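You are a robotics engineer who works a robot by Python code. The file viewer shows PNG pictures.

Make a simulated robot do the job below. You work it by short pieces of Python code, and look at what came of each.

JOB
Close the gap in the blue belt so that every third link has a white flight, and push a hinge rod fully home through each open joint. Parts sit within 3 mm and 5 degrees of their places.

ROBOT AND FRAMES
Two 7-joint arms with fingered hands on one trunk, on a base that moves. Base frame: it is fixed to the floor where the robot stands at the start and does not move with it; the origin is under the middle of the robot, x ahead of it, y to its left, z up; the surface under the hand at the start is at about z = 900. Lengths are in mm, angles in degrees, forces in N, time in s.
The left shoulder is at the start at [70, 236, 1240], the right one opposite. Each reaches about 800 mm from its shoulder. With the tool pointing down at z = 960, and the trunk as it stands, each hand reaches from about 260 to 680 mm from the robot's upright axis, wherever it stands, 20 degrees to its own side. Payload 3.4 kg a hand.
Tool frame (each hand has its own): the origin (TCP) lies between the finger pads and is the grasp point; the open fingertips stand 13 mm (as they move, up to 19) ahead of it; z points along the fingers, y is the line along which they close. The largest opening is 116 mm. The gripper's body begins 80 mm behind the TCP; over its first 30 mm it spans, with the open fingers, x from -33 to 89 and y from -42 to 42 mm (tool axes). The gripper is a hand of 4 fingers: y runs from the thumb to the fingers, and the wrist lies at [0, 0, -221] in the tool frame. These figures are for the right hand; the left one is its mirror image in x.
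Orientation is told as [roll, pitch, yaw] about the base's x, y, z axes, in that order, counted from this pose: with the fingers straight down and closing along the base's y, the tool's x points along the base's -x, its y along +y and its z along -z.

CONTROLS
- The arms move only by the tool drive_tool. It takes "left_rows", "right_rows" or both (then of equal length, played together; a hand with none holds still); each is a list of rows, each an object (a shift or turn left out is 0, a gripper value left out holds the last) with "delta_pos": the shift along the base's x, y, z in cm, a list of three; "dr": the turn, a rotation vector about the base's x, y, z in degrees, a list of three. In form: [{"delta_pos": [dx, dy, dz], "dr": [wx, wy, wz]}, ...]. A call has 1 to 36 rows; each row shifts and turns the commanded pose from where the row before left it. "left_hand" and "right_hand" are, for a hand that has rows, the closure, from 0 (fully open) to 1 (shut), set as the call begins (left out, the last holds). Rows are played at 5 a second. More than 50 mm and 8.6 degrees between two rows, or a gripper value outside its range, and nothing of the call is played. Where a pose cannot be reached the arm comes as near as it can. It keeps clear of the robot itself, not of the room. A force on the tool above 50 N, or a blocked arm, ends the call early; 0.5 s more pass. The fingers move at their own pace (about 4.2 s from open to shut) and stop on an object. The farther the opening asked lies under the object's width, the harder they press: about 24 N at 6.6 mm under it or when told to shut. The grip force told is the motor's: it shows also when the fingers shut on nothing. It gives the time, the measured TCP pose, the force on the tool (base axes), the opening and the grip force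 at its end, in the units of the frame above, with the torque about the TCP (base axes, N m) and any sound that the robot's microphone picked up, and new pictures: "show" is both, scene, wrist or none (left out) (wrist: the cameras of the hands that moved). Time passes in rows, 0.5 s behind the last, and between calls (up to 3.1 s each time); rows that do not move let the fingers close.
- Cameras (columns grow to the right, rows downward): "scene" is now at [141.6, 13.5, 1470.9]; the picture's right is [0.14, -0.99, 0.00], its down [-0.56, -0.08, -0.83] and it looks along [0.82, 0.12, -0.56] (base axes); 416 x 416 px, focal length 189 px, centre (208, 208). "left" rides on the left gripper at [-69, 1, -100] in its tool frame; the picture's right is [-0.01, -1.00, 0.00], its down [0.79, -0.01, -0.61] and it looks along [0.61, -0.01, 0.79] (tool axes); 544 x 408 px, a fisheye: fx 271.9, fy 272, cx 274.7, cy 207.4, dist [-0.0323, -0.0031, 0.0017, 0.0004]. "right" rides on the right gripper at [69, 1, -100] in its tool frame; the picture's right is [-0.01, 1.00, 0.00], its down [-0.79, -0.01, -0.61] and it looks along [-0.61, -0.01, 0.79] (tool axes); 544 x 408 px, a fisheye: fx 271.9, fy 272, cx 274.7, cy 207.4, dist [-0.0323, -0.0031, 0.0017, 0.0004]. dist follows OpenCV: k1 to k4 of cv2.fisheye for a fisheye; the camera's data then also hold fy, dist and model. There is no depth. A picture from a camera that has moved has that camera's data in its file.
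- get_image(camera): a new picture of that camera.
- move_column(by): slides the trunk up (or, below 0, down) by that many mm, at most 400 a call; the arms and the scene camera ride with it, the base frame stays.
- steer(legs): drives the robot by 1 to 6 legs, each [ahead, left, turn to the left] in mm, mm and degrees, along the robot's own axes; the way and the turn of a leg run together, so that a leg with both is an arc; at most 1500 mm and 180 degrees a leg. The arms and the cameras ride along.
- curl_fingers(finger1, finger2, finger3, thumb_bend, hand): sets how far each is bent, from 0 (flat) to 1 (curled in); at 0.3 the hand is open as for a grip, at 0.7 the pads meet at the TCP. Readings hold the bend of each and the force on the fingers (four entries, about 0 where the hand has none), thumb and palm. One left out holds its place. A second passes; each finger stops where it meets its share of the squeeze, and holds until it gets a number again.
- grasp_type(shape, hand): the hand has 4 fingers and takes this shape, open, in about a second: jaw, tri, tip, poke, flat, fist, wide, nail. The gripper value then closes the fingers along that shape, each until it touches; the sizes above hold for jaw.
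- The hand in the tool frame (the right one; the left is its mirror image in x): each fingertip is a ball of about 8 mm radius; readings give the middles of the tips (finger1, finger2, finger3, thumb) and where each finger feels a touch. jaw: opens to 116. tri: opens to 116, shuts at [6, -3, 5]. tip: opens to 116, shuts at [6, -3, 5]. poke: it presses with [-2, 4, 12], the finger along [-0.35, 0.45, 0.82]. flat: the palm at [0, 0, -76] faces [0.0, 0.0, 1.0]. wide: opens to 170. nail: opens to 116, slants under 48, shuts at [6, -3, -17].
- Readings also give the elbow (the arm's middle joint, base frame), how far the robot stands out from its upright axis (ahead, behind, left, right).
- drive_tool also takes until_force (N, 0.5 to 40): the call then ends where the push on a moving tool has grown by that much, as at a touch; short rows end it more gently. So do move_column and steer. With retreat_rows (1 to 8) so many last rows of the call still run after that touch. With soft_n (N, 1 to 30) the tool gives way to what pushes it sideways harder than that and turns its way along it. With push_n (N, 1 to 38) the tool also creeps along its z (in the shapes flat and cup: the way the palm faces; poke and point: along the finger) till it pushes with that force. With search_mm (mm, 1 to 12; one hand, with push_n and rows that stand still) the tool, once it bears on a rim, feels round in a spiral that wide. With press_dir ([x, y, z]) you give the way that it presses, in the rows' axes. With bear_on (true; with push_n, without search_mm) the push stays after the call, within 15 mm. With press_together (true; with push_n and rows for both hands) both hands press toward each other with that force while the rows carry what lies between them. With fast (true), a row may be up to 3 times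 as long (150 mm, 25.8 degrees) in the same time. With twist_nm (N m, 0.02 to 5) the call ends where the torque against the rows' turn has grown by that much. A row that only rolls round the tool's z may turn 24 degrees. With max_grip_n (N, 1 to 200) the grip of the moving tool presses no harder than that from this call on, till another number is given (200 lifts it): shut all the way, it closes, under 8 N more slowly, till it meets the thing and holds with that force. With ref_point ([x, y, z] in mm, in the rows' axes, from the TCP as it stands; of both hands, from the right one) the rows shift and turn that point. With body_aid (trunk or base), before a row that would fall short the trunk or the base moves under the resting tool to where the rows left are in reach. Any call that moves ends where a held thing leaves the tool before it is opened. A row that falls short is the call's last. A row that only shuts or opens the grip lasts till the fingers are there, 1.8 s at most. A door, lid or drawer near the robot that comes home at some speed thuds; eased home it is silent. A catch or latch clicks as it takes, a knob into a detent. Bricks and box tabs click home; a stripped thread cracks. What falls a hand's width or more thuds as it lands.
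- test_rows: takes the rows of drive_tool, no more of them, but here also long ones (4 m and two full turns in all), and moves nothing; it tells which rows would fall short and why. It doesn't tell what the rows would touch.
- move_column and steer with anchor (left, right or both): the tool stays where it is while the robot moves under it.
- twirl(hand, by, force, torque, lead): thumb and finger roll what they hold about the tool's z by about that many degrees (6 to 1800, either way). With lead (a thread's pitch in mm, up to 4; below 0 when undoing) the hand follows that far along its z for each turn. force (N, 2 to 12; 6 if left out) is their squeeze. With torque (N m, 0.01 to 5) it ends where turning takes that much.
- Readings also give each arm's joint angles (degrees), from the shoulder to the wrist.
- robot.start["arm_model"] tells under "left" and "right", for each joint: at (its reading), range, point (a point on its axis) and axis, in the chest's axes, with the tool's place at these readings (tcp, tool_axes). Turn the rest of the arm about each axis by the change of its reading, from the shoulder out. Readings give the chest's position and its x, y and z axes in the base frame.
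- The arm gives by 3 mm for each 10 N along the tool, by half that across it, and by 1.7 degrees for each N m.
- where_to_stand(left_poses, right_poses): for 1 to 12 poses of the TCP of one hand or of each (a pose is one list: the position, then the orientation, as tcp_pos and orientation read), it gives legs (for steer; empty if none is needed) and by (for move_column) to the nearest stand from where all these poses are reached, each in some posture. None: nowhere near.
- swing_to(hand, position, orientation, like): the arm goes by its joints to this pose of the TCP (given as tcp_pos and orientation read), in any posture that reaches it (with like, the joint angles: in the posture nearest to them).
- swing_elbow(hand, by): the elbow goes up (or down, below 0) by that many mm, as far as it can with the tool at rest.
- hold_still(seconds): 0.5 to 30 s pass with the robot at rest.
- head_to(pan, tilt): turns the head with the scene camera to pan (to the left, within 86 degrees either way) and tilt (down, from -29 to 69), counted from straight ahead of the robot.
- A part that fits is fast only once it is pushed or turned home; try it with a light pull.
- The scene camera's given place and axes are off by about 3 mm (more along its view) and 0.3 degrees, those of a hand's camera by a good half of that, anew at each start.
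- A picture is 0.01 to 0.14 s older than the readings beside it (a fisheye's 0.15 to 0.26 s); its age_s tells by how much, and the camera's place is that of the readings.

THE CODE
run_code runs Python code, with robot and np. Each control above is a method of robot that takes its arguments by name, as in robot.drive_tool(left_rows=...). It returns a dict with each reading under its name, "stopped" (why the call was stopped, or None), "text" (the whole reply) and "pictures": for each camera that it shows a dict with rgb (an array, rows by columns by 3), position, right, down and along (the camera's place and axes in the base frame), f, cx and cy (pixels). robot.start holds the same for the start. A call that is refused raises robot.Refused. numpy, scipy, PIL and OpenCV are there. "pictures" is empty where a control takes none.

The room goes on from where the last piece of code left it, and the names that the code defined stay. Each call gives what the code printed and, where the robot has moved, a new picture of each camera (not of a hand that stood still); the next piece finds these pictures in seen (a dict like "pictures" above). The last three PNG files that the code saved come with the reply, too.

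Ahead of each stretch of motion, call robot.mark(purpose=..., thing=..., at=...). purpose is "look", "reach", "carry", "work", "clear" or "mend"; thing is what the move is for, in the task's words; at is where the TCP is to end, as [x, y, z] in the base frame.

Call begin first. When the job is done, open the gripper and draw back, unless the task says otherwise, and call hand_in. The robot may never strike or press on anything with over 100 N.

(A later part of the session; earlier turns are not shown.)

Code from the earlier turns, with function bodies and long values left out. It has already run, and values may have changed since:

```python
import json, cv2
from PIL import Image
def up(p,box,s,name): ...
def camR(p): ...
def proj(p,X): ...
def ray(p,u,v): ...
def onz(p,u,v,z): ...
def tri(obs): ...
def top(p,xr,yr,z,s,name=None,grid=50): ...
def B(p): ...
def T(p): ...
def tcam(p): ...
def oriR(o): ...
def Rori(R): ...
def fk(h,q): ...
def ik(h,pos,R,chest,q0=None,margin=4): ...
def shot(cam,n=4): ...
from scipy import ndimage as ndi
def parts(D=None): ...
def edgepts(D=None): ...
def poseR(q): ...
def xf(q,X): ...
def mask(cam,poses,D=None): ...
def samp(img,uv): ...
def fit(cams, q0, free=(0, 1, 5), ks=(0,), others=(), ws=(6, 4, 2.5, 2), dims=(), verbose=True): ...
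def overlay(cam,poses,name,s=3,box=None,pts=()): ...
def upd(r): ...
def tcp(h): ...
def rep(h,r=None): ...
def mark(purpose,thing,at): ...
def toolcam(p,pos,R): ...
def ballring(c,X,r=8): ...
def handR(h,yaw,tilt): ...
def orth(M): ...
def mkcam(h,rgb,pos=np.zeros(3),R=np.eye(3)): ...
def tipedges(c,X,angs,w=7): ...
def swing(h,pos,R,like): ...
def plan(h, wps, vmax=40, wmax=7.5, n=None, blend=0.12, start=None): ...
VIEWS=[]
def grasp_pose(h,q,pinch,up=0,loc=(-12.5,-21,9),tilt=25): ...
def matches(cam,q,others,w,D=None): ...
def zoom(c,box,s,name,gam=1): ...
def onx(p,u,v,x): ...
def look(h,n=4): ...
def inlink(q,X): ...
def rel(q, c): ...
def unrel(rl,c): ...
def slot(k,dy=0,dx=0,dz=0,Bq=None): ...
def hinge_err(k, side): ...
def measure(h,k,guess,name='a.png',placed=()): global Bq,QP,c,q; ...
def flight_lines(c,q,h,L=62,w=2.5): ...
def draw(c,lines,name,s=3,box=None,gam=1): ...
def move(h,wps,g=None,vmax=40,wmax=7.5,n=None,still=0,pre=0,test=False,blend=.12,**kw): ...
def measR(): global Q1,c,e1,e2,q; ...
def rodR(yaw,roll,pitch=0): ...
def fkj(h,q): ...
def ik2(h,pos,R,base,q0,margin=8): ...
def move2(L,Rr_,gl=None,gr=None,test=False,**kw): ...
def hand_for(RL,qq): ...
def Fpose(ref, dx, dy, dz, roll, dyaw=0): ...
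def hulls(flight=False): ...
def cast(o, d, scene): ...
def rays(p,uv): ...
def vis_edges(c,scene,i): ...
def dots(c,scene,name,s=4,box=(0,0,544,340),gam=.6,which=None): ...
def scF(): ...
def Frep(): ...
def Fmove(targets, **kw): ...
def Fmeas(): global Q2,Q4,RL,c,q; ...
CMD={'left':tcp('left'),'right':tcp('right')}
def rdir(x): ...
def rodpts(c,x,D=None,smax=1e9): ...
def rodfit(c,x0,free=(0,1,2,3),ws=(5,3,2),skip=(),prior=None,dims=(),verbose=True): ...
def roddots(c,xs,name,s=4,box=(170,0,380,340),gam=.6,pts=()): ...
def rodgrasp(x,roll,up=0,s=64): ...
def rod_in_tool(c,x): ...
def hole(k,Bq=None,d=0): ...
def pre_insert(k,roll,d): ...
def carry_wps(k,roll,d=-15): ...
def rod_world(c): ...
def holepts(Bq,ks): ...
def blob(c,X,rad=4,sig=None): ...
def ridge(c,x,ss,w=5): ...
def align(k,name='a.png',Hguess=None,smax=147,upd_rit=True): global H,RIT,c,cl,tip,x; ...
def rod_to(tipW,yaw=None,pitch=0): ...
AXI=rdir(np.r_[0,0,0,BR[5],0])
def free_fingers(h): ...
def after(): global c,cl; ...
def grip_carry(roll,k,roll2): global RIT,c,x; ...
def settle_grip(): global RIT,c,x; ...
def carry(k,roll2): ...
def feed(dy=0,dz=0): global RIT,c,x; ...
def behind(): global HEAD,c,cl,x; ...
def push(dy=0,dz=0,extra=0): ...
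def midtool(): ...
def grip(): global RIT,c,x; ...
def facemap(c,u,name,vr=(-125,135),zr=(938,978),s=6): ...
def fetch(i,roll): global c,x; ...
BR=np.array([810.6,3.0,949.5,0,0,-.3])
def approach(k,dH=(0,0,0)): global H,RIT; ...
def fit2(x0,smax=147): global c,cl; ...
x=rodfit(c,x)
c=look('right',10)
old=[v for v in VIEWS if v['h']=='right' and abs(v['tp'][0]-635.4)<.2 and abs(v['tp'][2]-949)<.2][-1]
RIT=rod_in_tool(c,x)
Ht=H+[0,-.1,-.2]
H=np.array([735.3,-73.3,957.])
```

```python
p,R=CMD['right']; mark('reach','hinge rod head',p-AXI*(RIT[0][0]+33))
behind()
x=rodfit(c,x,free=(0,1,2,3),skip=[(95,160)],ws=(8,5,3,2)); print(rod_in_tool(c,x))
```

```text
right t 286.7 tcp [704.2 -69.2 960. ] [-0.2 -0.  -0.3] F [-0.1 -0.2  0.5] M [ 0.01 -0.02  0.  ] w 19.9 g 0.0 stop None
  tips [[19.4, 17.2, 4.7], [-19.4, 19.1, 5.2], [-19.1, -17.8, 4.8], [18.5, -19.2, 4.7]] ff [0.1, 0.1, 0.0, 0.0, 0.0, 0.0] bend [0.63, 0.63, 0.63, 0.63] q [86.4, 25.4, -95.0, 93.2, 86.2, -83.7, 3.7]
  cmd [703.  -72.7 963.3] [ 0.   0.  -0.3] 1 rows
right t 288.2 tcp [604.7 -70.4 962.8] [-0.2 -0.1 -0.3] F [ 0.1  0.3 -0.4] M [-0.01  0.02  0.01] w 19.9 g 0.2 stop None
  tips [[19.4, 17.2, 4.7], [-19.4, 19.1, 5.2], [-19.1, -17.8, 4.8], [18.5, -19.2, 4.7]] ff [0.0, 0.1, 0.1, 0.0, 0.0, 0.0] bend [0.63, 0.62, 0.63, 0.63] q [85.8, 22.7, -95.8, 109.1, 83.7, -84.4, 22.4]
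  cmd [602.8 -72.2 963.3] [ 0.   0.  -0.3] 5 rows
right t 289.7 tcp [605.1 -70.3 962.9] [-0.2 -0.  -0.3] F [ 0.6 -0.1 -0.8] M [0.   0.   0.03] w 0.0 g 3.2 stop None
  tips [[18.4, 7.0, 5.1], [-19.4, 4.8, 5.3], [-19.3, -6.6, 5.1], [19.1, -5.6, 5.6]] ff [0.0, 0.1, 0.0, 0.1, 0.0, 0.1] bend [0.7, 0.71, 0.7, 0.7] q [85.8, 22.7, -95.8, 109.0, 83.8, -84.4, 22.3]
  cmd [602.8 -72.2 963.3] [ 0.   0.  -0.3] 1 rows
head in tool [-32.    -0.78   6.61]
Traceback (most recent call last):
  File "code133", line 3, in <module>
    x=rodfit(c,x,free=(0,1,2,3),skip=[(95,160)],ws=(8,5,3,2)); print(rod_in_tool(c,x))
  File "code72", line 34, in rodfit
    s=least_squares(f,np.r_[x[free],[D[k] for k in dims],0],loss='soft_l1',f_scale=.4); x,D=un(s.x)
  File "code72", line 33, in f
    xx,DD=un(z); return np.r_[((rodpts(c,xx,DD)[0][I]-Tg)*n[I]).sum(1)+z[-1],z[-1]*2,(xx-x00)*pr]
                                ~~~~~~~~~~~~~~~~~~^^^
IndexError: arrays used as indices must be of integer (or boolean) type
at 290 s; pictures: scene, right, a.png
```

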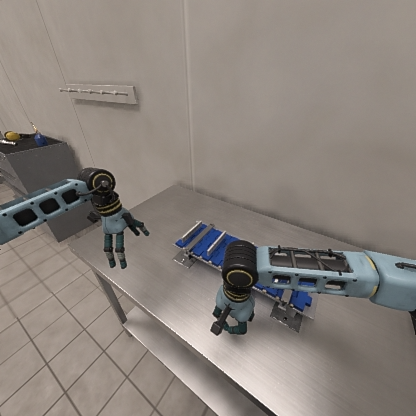

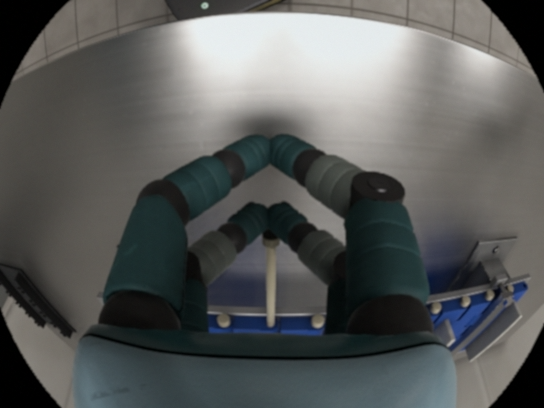

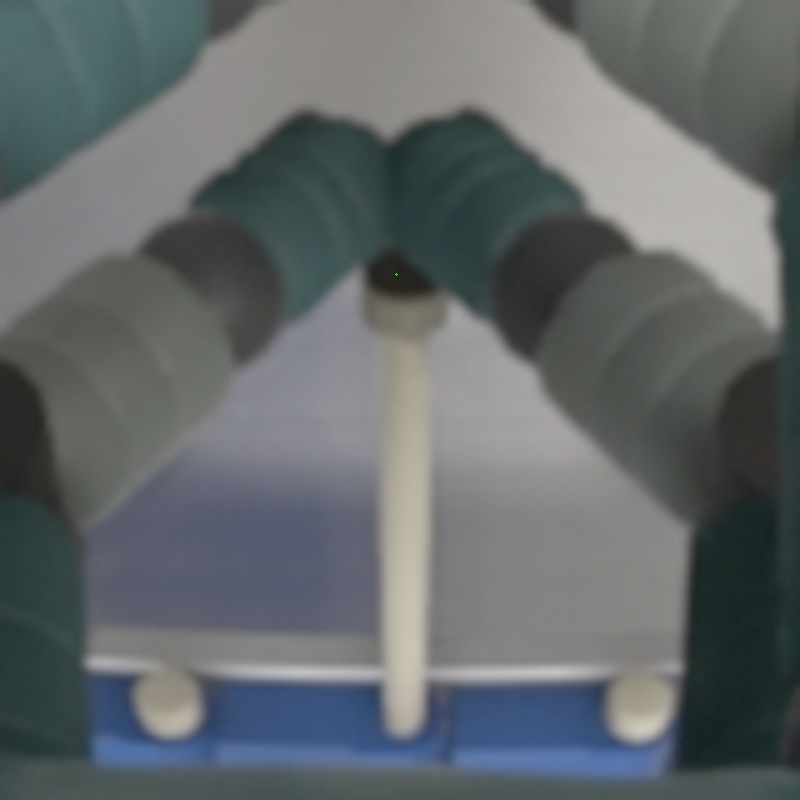

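```python
push(1.2,-1.6,1.4)
```

```text
right t 295.7 tcp [705.4 -68.3 959.6] [-0.3  0.3 -0.1] F [-7.7 -0.5  0.5] M [ 0.02 -0.   -0.04] w 0.1 g 2.9 stop stopped in row 24 (right hand): the force on the tool changed by as much as was asked; the commanded pose now lies on the row's line, as far along as the tool got
  tips [[18.9, 6.8, 4.1], [-19.3, 6.3, 4.5], [-18.7, -7.2, 3.7], [19.0, -5.9, 4.3]] ff [0.0, 0.1, 9.1, 0.0, 0.0, 0.1] bend [0.71, 0.71, 0.7, 0.71] q [86.3, 24.9, -95.2, 91.9, 86.5, -83.5, 2.9]
  > right_touch: [-, -, [-22.8, -8.0, 2.1], -]
  cmd [705.4 -71.6 961.7] [ 0.   0.  -0.3] 24 rows
at 296 s; pictures: scene, right, a.png, b.png
```

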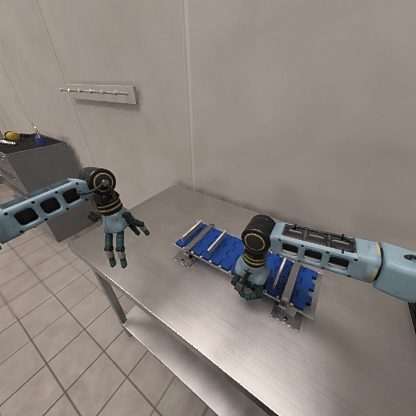

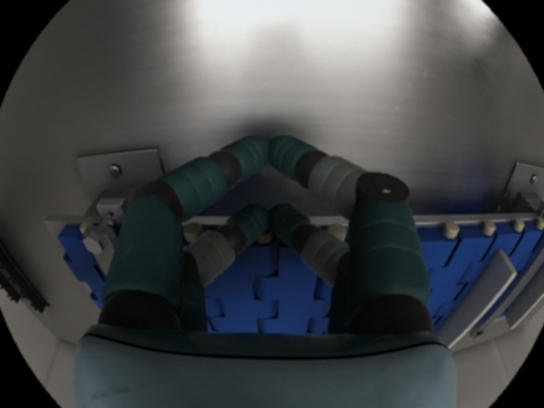

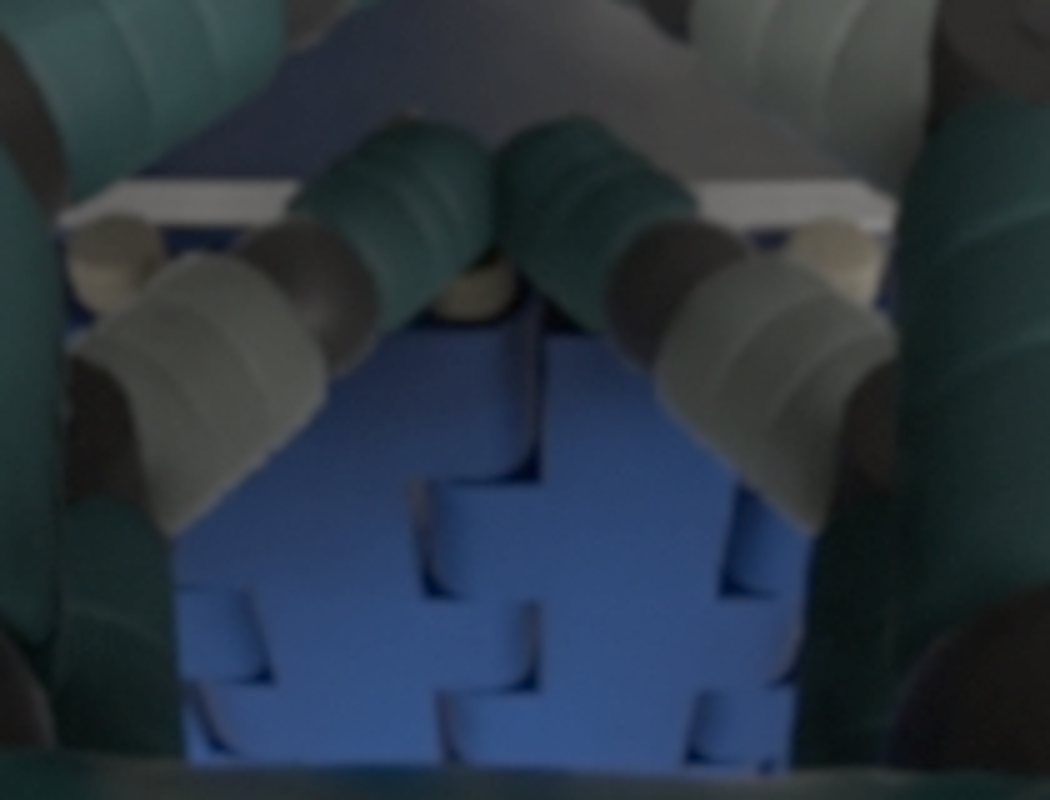

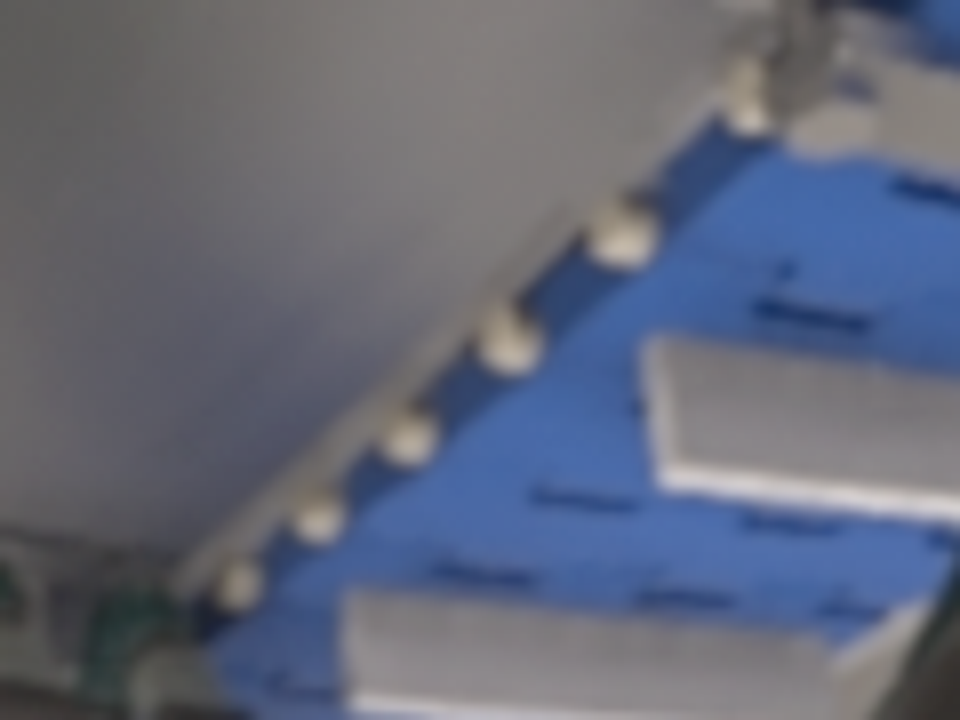

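```python
c=look('right',12)
vs=[v for v in VIEWS if v['h']=='right' and 708<v['tp'][0]<716 and v['tp'][2]<970 and abs(v['tp'][1])<100]+[c]
ims=[]
for v in vs:
    print(v['tp'].round(1),v['read'][0].round(1))
    ims.append(np.array(Image.fromarray((255*np.clip(v['rgb']/120.,0,1)**.6).astype(np.uint8)).crop((250,222,295,256)).resize((540,408),Image.BICUBIC)))
ims=ims[-6:]
while len(ims)<6: ims.append(ims[0]*0)
Image.fromarray(np.vstack([np.hstack(ims[:3]),np.hstack(ims[3:])])).save('a.png')
```

```text
[708.9  80.4 959.6] [706.1  80.9 960.7]
[712.9  80.4 959.6] [706.2  79.7 961.9]
[713.1  42.8 960.4] [707.4  42.9 962. ]
[713.7   2.9 958.6] [706.4   2.7 959.6]
[713.3 -35.9 960.9] [707.8 -33.  960.4]
[705.4 -71.6 961.7] [705.4 -68.3 959.6]
at 296 s; pictures: a.png
```

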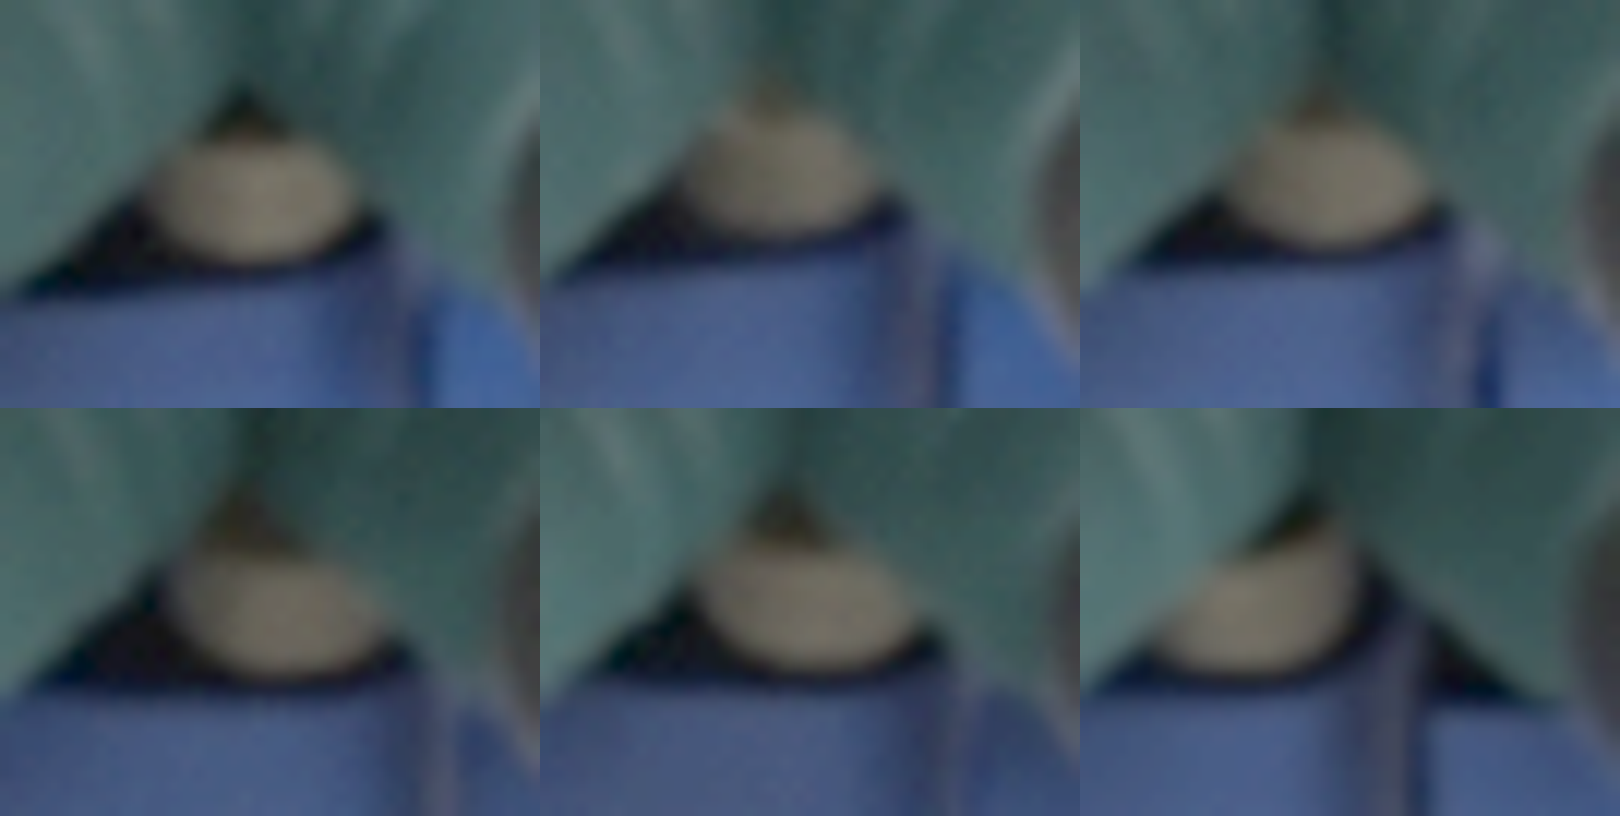

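```python
p,R=CMD['right']; pe=np.array([610,-110.,1045])
mark('clear','hinge rod',pe)
move('right',[(p-AXI*45+[0,0,3],R),(pe,rodR(BR[5],0,-12))],g=0,vmax=25,still=3,max_grip_n=200)
c=look('right',10); cl=look('left',10); s=shot('scene',10)
zoom(c,(60,170,500,340),3,'a.png',.8); zoom(cl,(250,200,400,335),8,'b.png',.7); zoom(s,(160,200,340,340),6,'c.png',.8)
```

```text
right t 297.9 tcp [ 616.1 -107.6 1043.8] [  0.  -12.1  -0.2] F [ 0.2  0.6 -0.6] M [-0.03  0.02  0.  ] w 115.8 g 0.0 stop None
  tips [[18.3, 65.7, 5.3], [-19.3, 66.0, 4.8], [-19.6, -65.8, 5.6], [19.3, -65.8, 5.0]] ff [0.1, 0.1, 0.0, 0.1, 0.0, 0.0] bend [0.3, 0.3, 0.3, 0.24] q [97.1, 28.4, -92.1, 122.5, 85.3, -93.6, 29.2]
  cmd [ 610. -110. 1045.] [  0.  -12.   -0.3] 10 rows
at 298 s; pictures: scene, right, a.png, b.png, c.png
```

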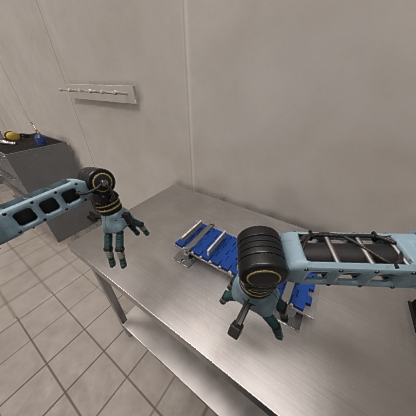

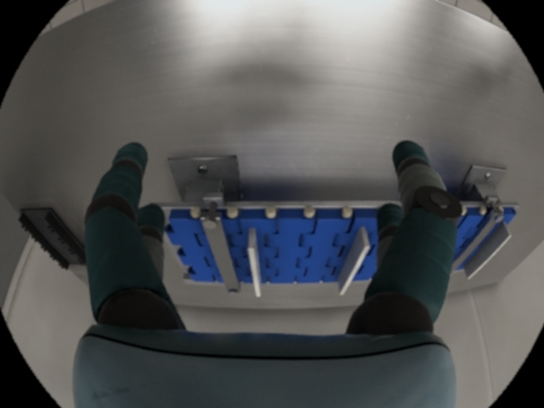

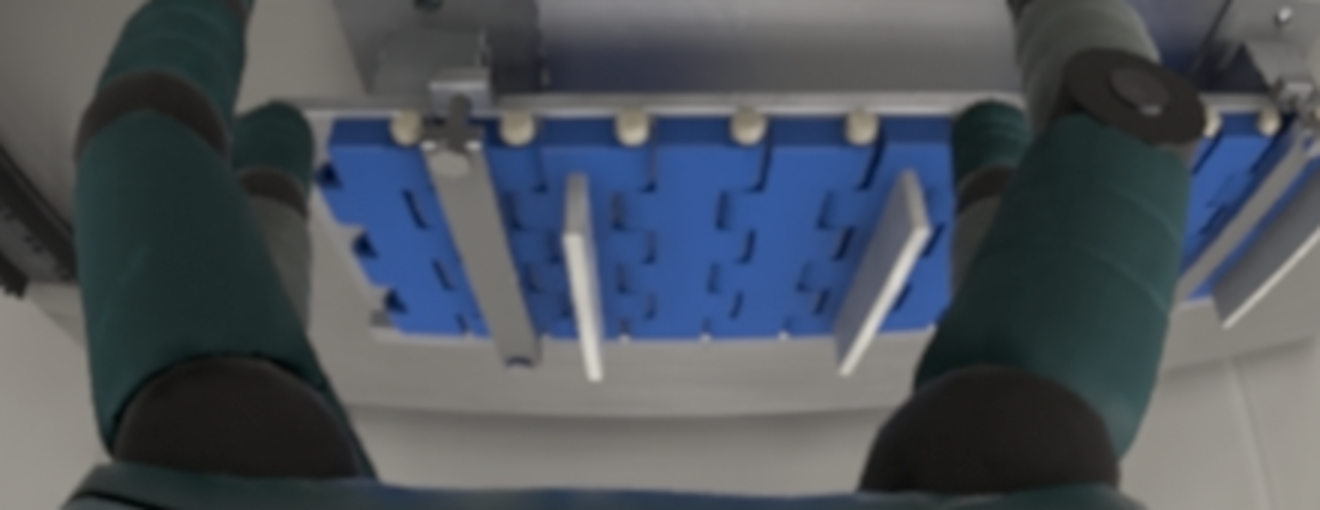

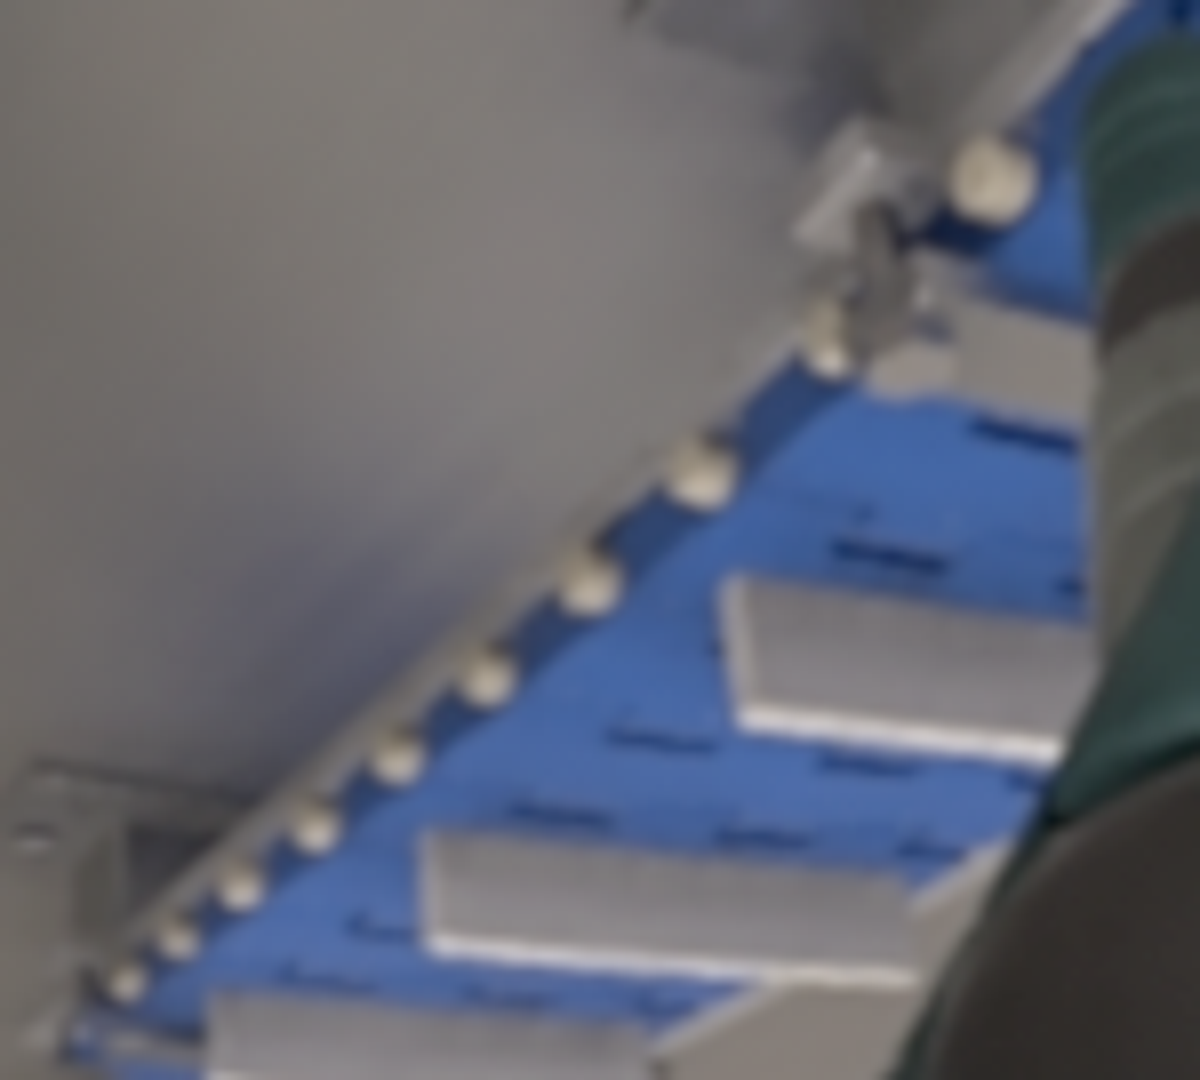

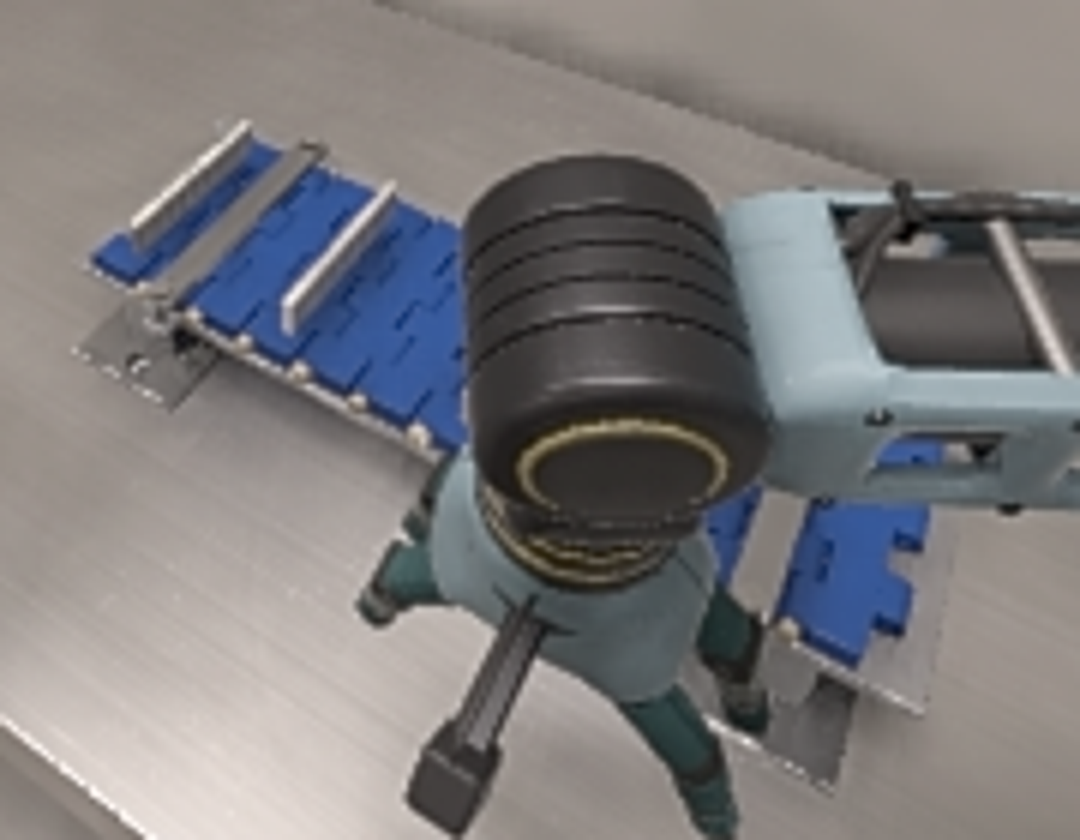

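```python
def heads(cc,ks,off=(0,0)):
    img=cc['rgb'].astype(float); f=img[...,0]-img[...,2]+.1*img[...,0]; yy,xx=np.mgrid[:img.shape[0],:img.shape[1]]; out=[]
    for k in ks:
        X=hole(k,d=-2.5); uv=proj(cc,X)+off; r=272*5.5/np.linalg.norm(X-cc['position'])
        g=-ndi.gaussian_laplace(cv2.resize(img[...,0],None,fx=4,fy=4,interpolation=cv2.INTER_CUBIC)[int(uv[1]-14)*4:int(uv[1]+14)*4,int(uv[0]-14)*4:int(uv[0]+14)*4],r*4/1.6)
        g[:36]=g[-36:]=-9; g[:,:36]=g[:,-36:]=-9
        w=np.clip(g-.85*g.max(),0,None); j,i=ndi.center_of_mass(w)
        out.append([(i+.5)/4-.5+int(uv[0]-14),(j+.5)/4-.5+int(uv[1]-14)])
    return np.array(out)
for cc,ks,ref in((cl,[5,3,2,1,0,-1,-2,-3,-4],[5,3,-3,-4]),(c,[-1,-2,-3,-4,-5,4],[-3,-4,-5,4])):
    uv=heads(cc,ks); P=np.array([cc['position']+ray(cc,*q)*(957-cc['position'][2])/ray(cc,*q)[2] for q in uv])
    m=[k in ref for k in ks]; co=np.polyfit(P[m,1],P[m,0],1)
    for k,p_ in zip(ks,P): print(cc['h'],k,'old' if k in ref else 'NEW',p_.round(1),'off %.2f'%(p_[0]-np.polyval(co,p_[1])))
zoom(c,(220,195,380,295),8,'a.png',.8)
```

```text
left 5 old [736.5 191.8 957. ] off -0.52
left 3 old [737.3 113.3 957. ] off 0.68
left 2 NEW [737.6  76.4 957. ] off 1.13
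left 1 NEW [737.4  38.8 957. ] off 1.10
left 0 NEW [737.6   0.1 957. ] off 1.52
left -1 NEW [737.1 -39.  957. ] off 1.25
left -2 NEW [735.9 -78.  957. ] off 0.19
left -3 old [ 735.4 -117.1  957. ] off -0.11
left -4 old [ 735.3 -153.7  957. ] off -0.06
right -1 NEW [734.1 -33.3 957. ] off 1.06
right -2 NEW [733.6 -73.3 957. ] off 0.97
right -3 old [ 733.1 -112.5  957. ] off 0.91
right -4 old [ 732.1 -151.7  957. ] off 0.25
right -5 old [ 730.5 -191.9  957. ] off -0.92
right 4 old [734.7 163.3 957. ] off -0.23
at 298 s; pictures: a.png
```

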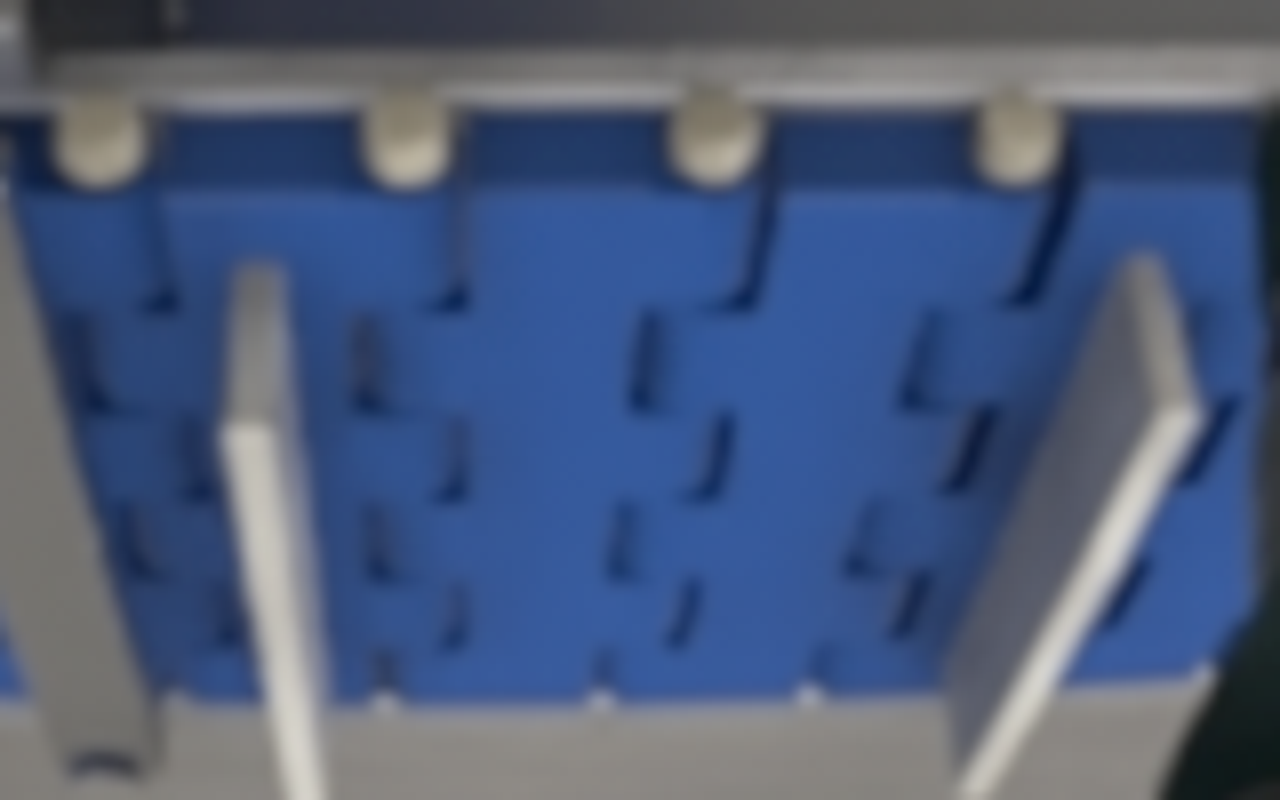

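Request:
hand_in()

```text
Handed in.
```

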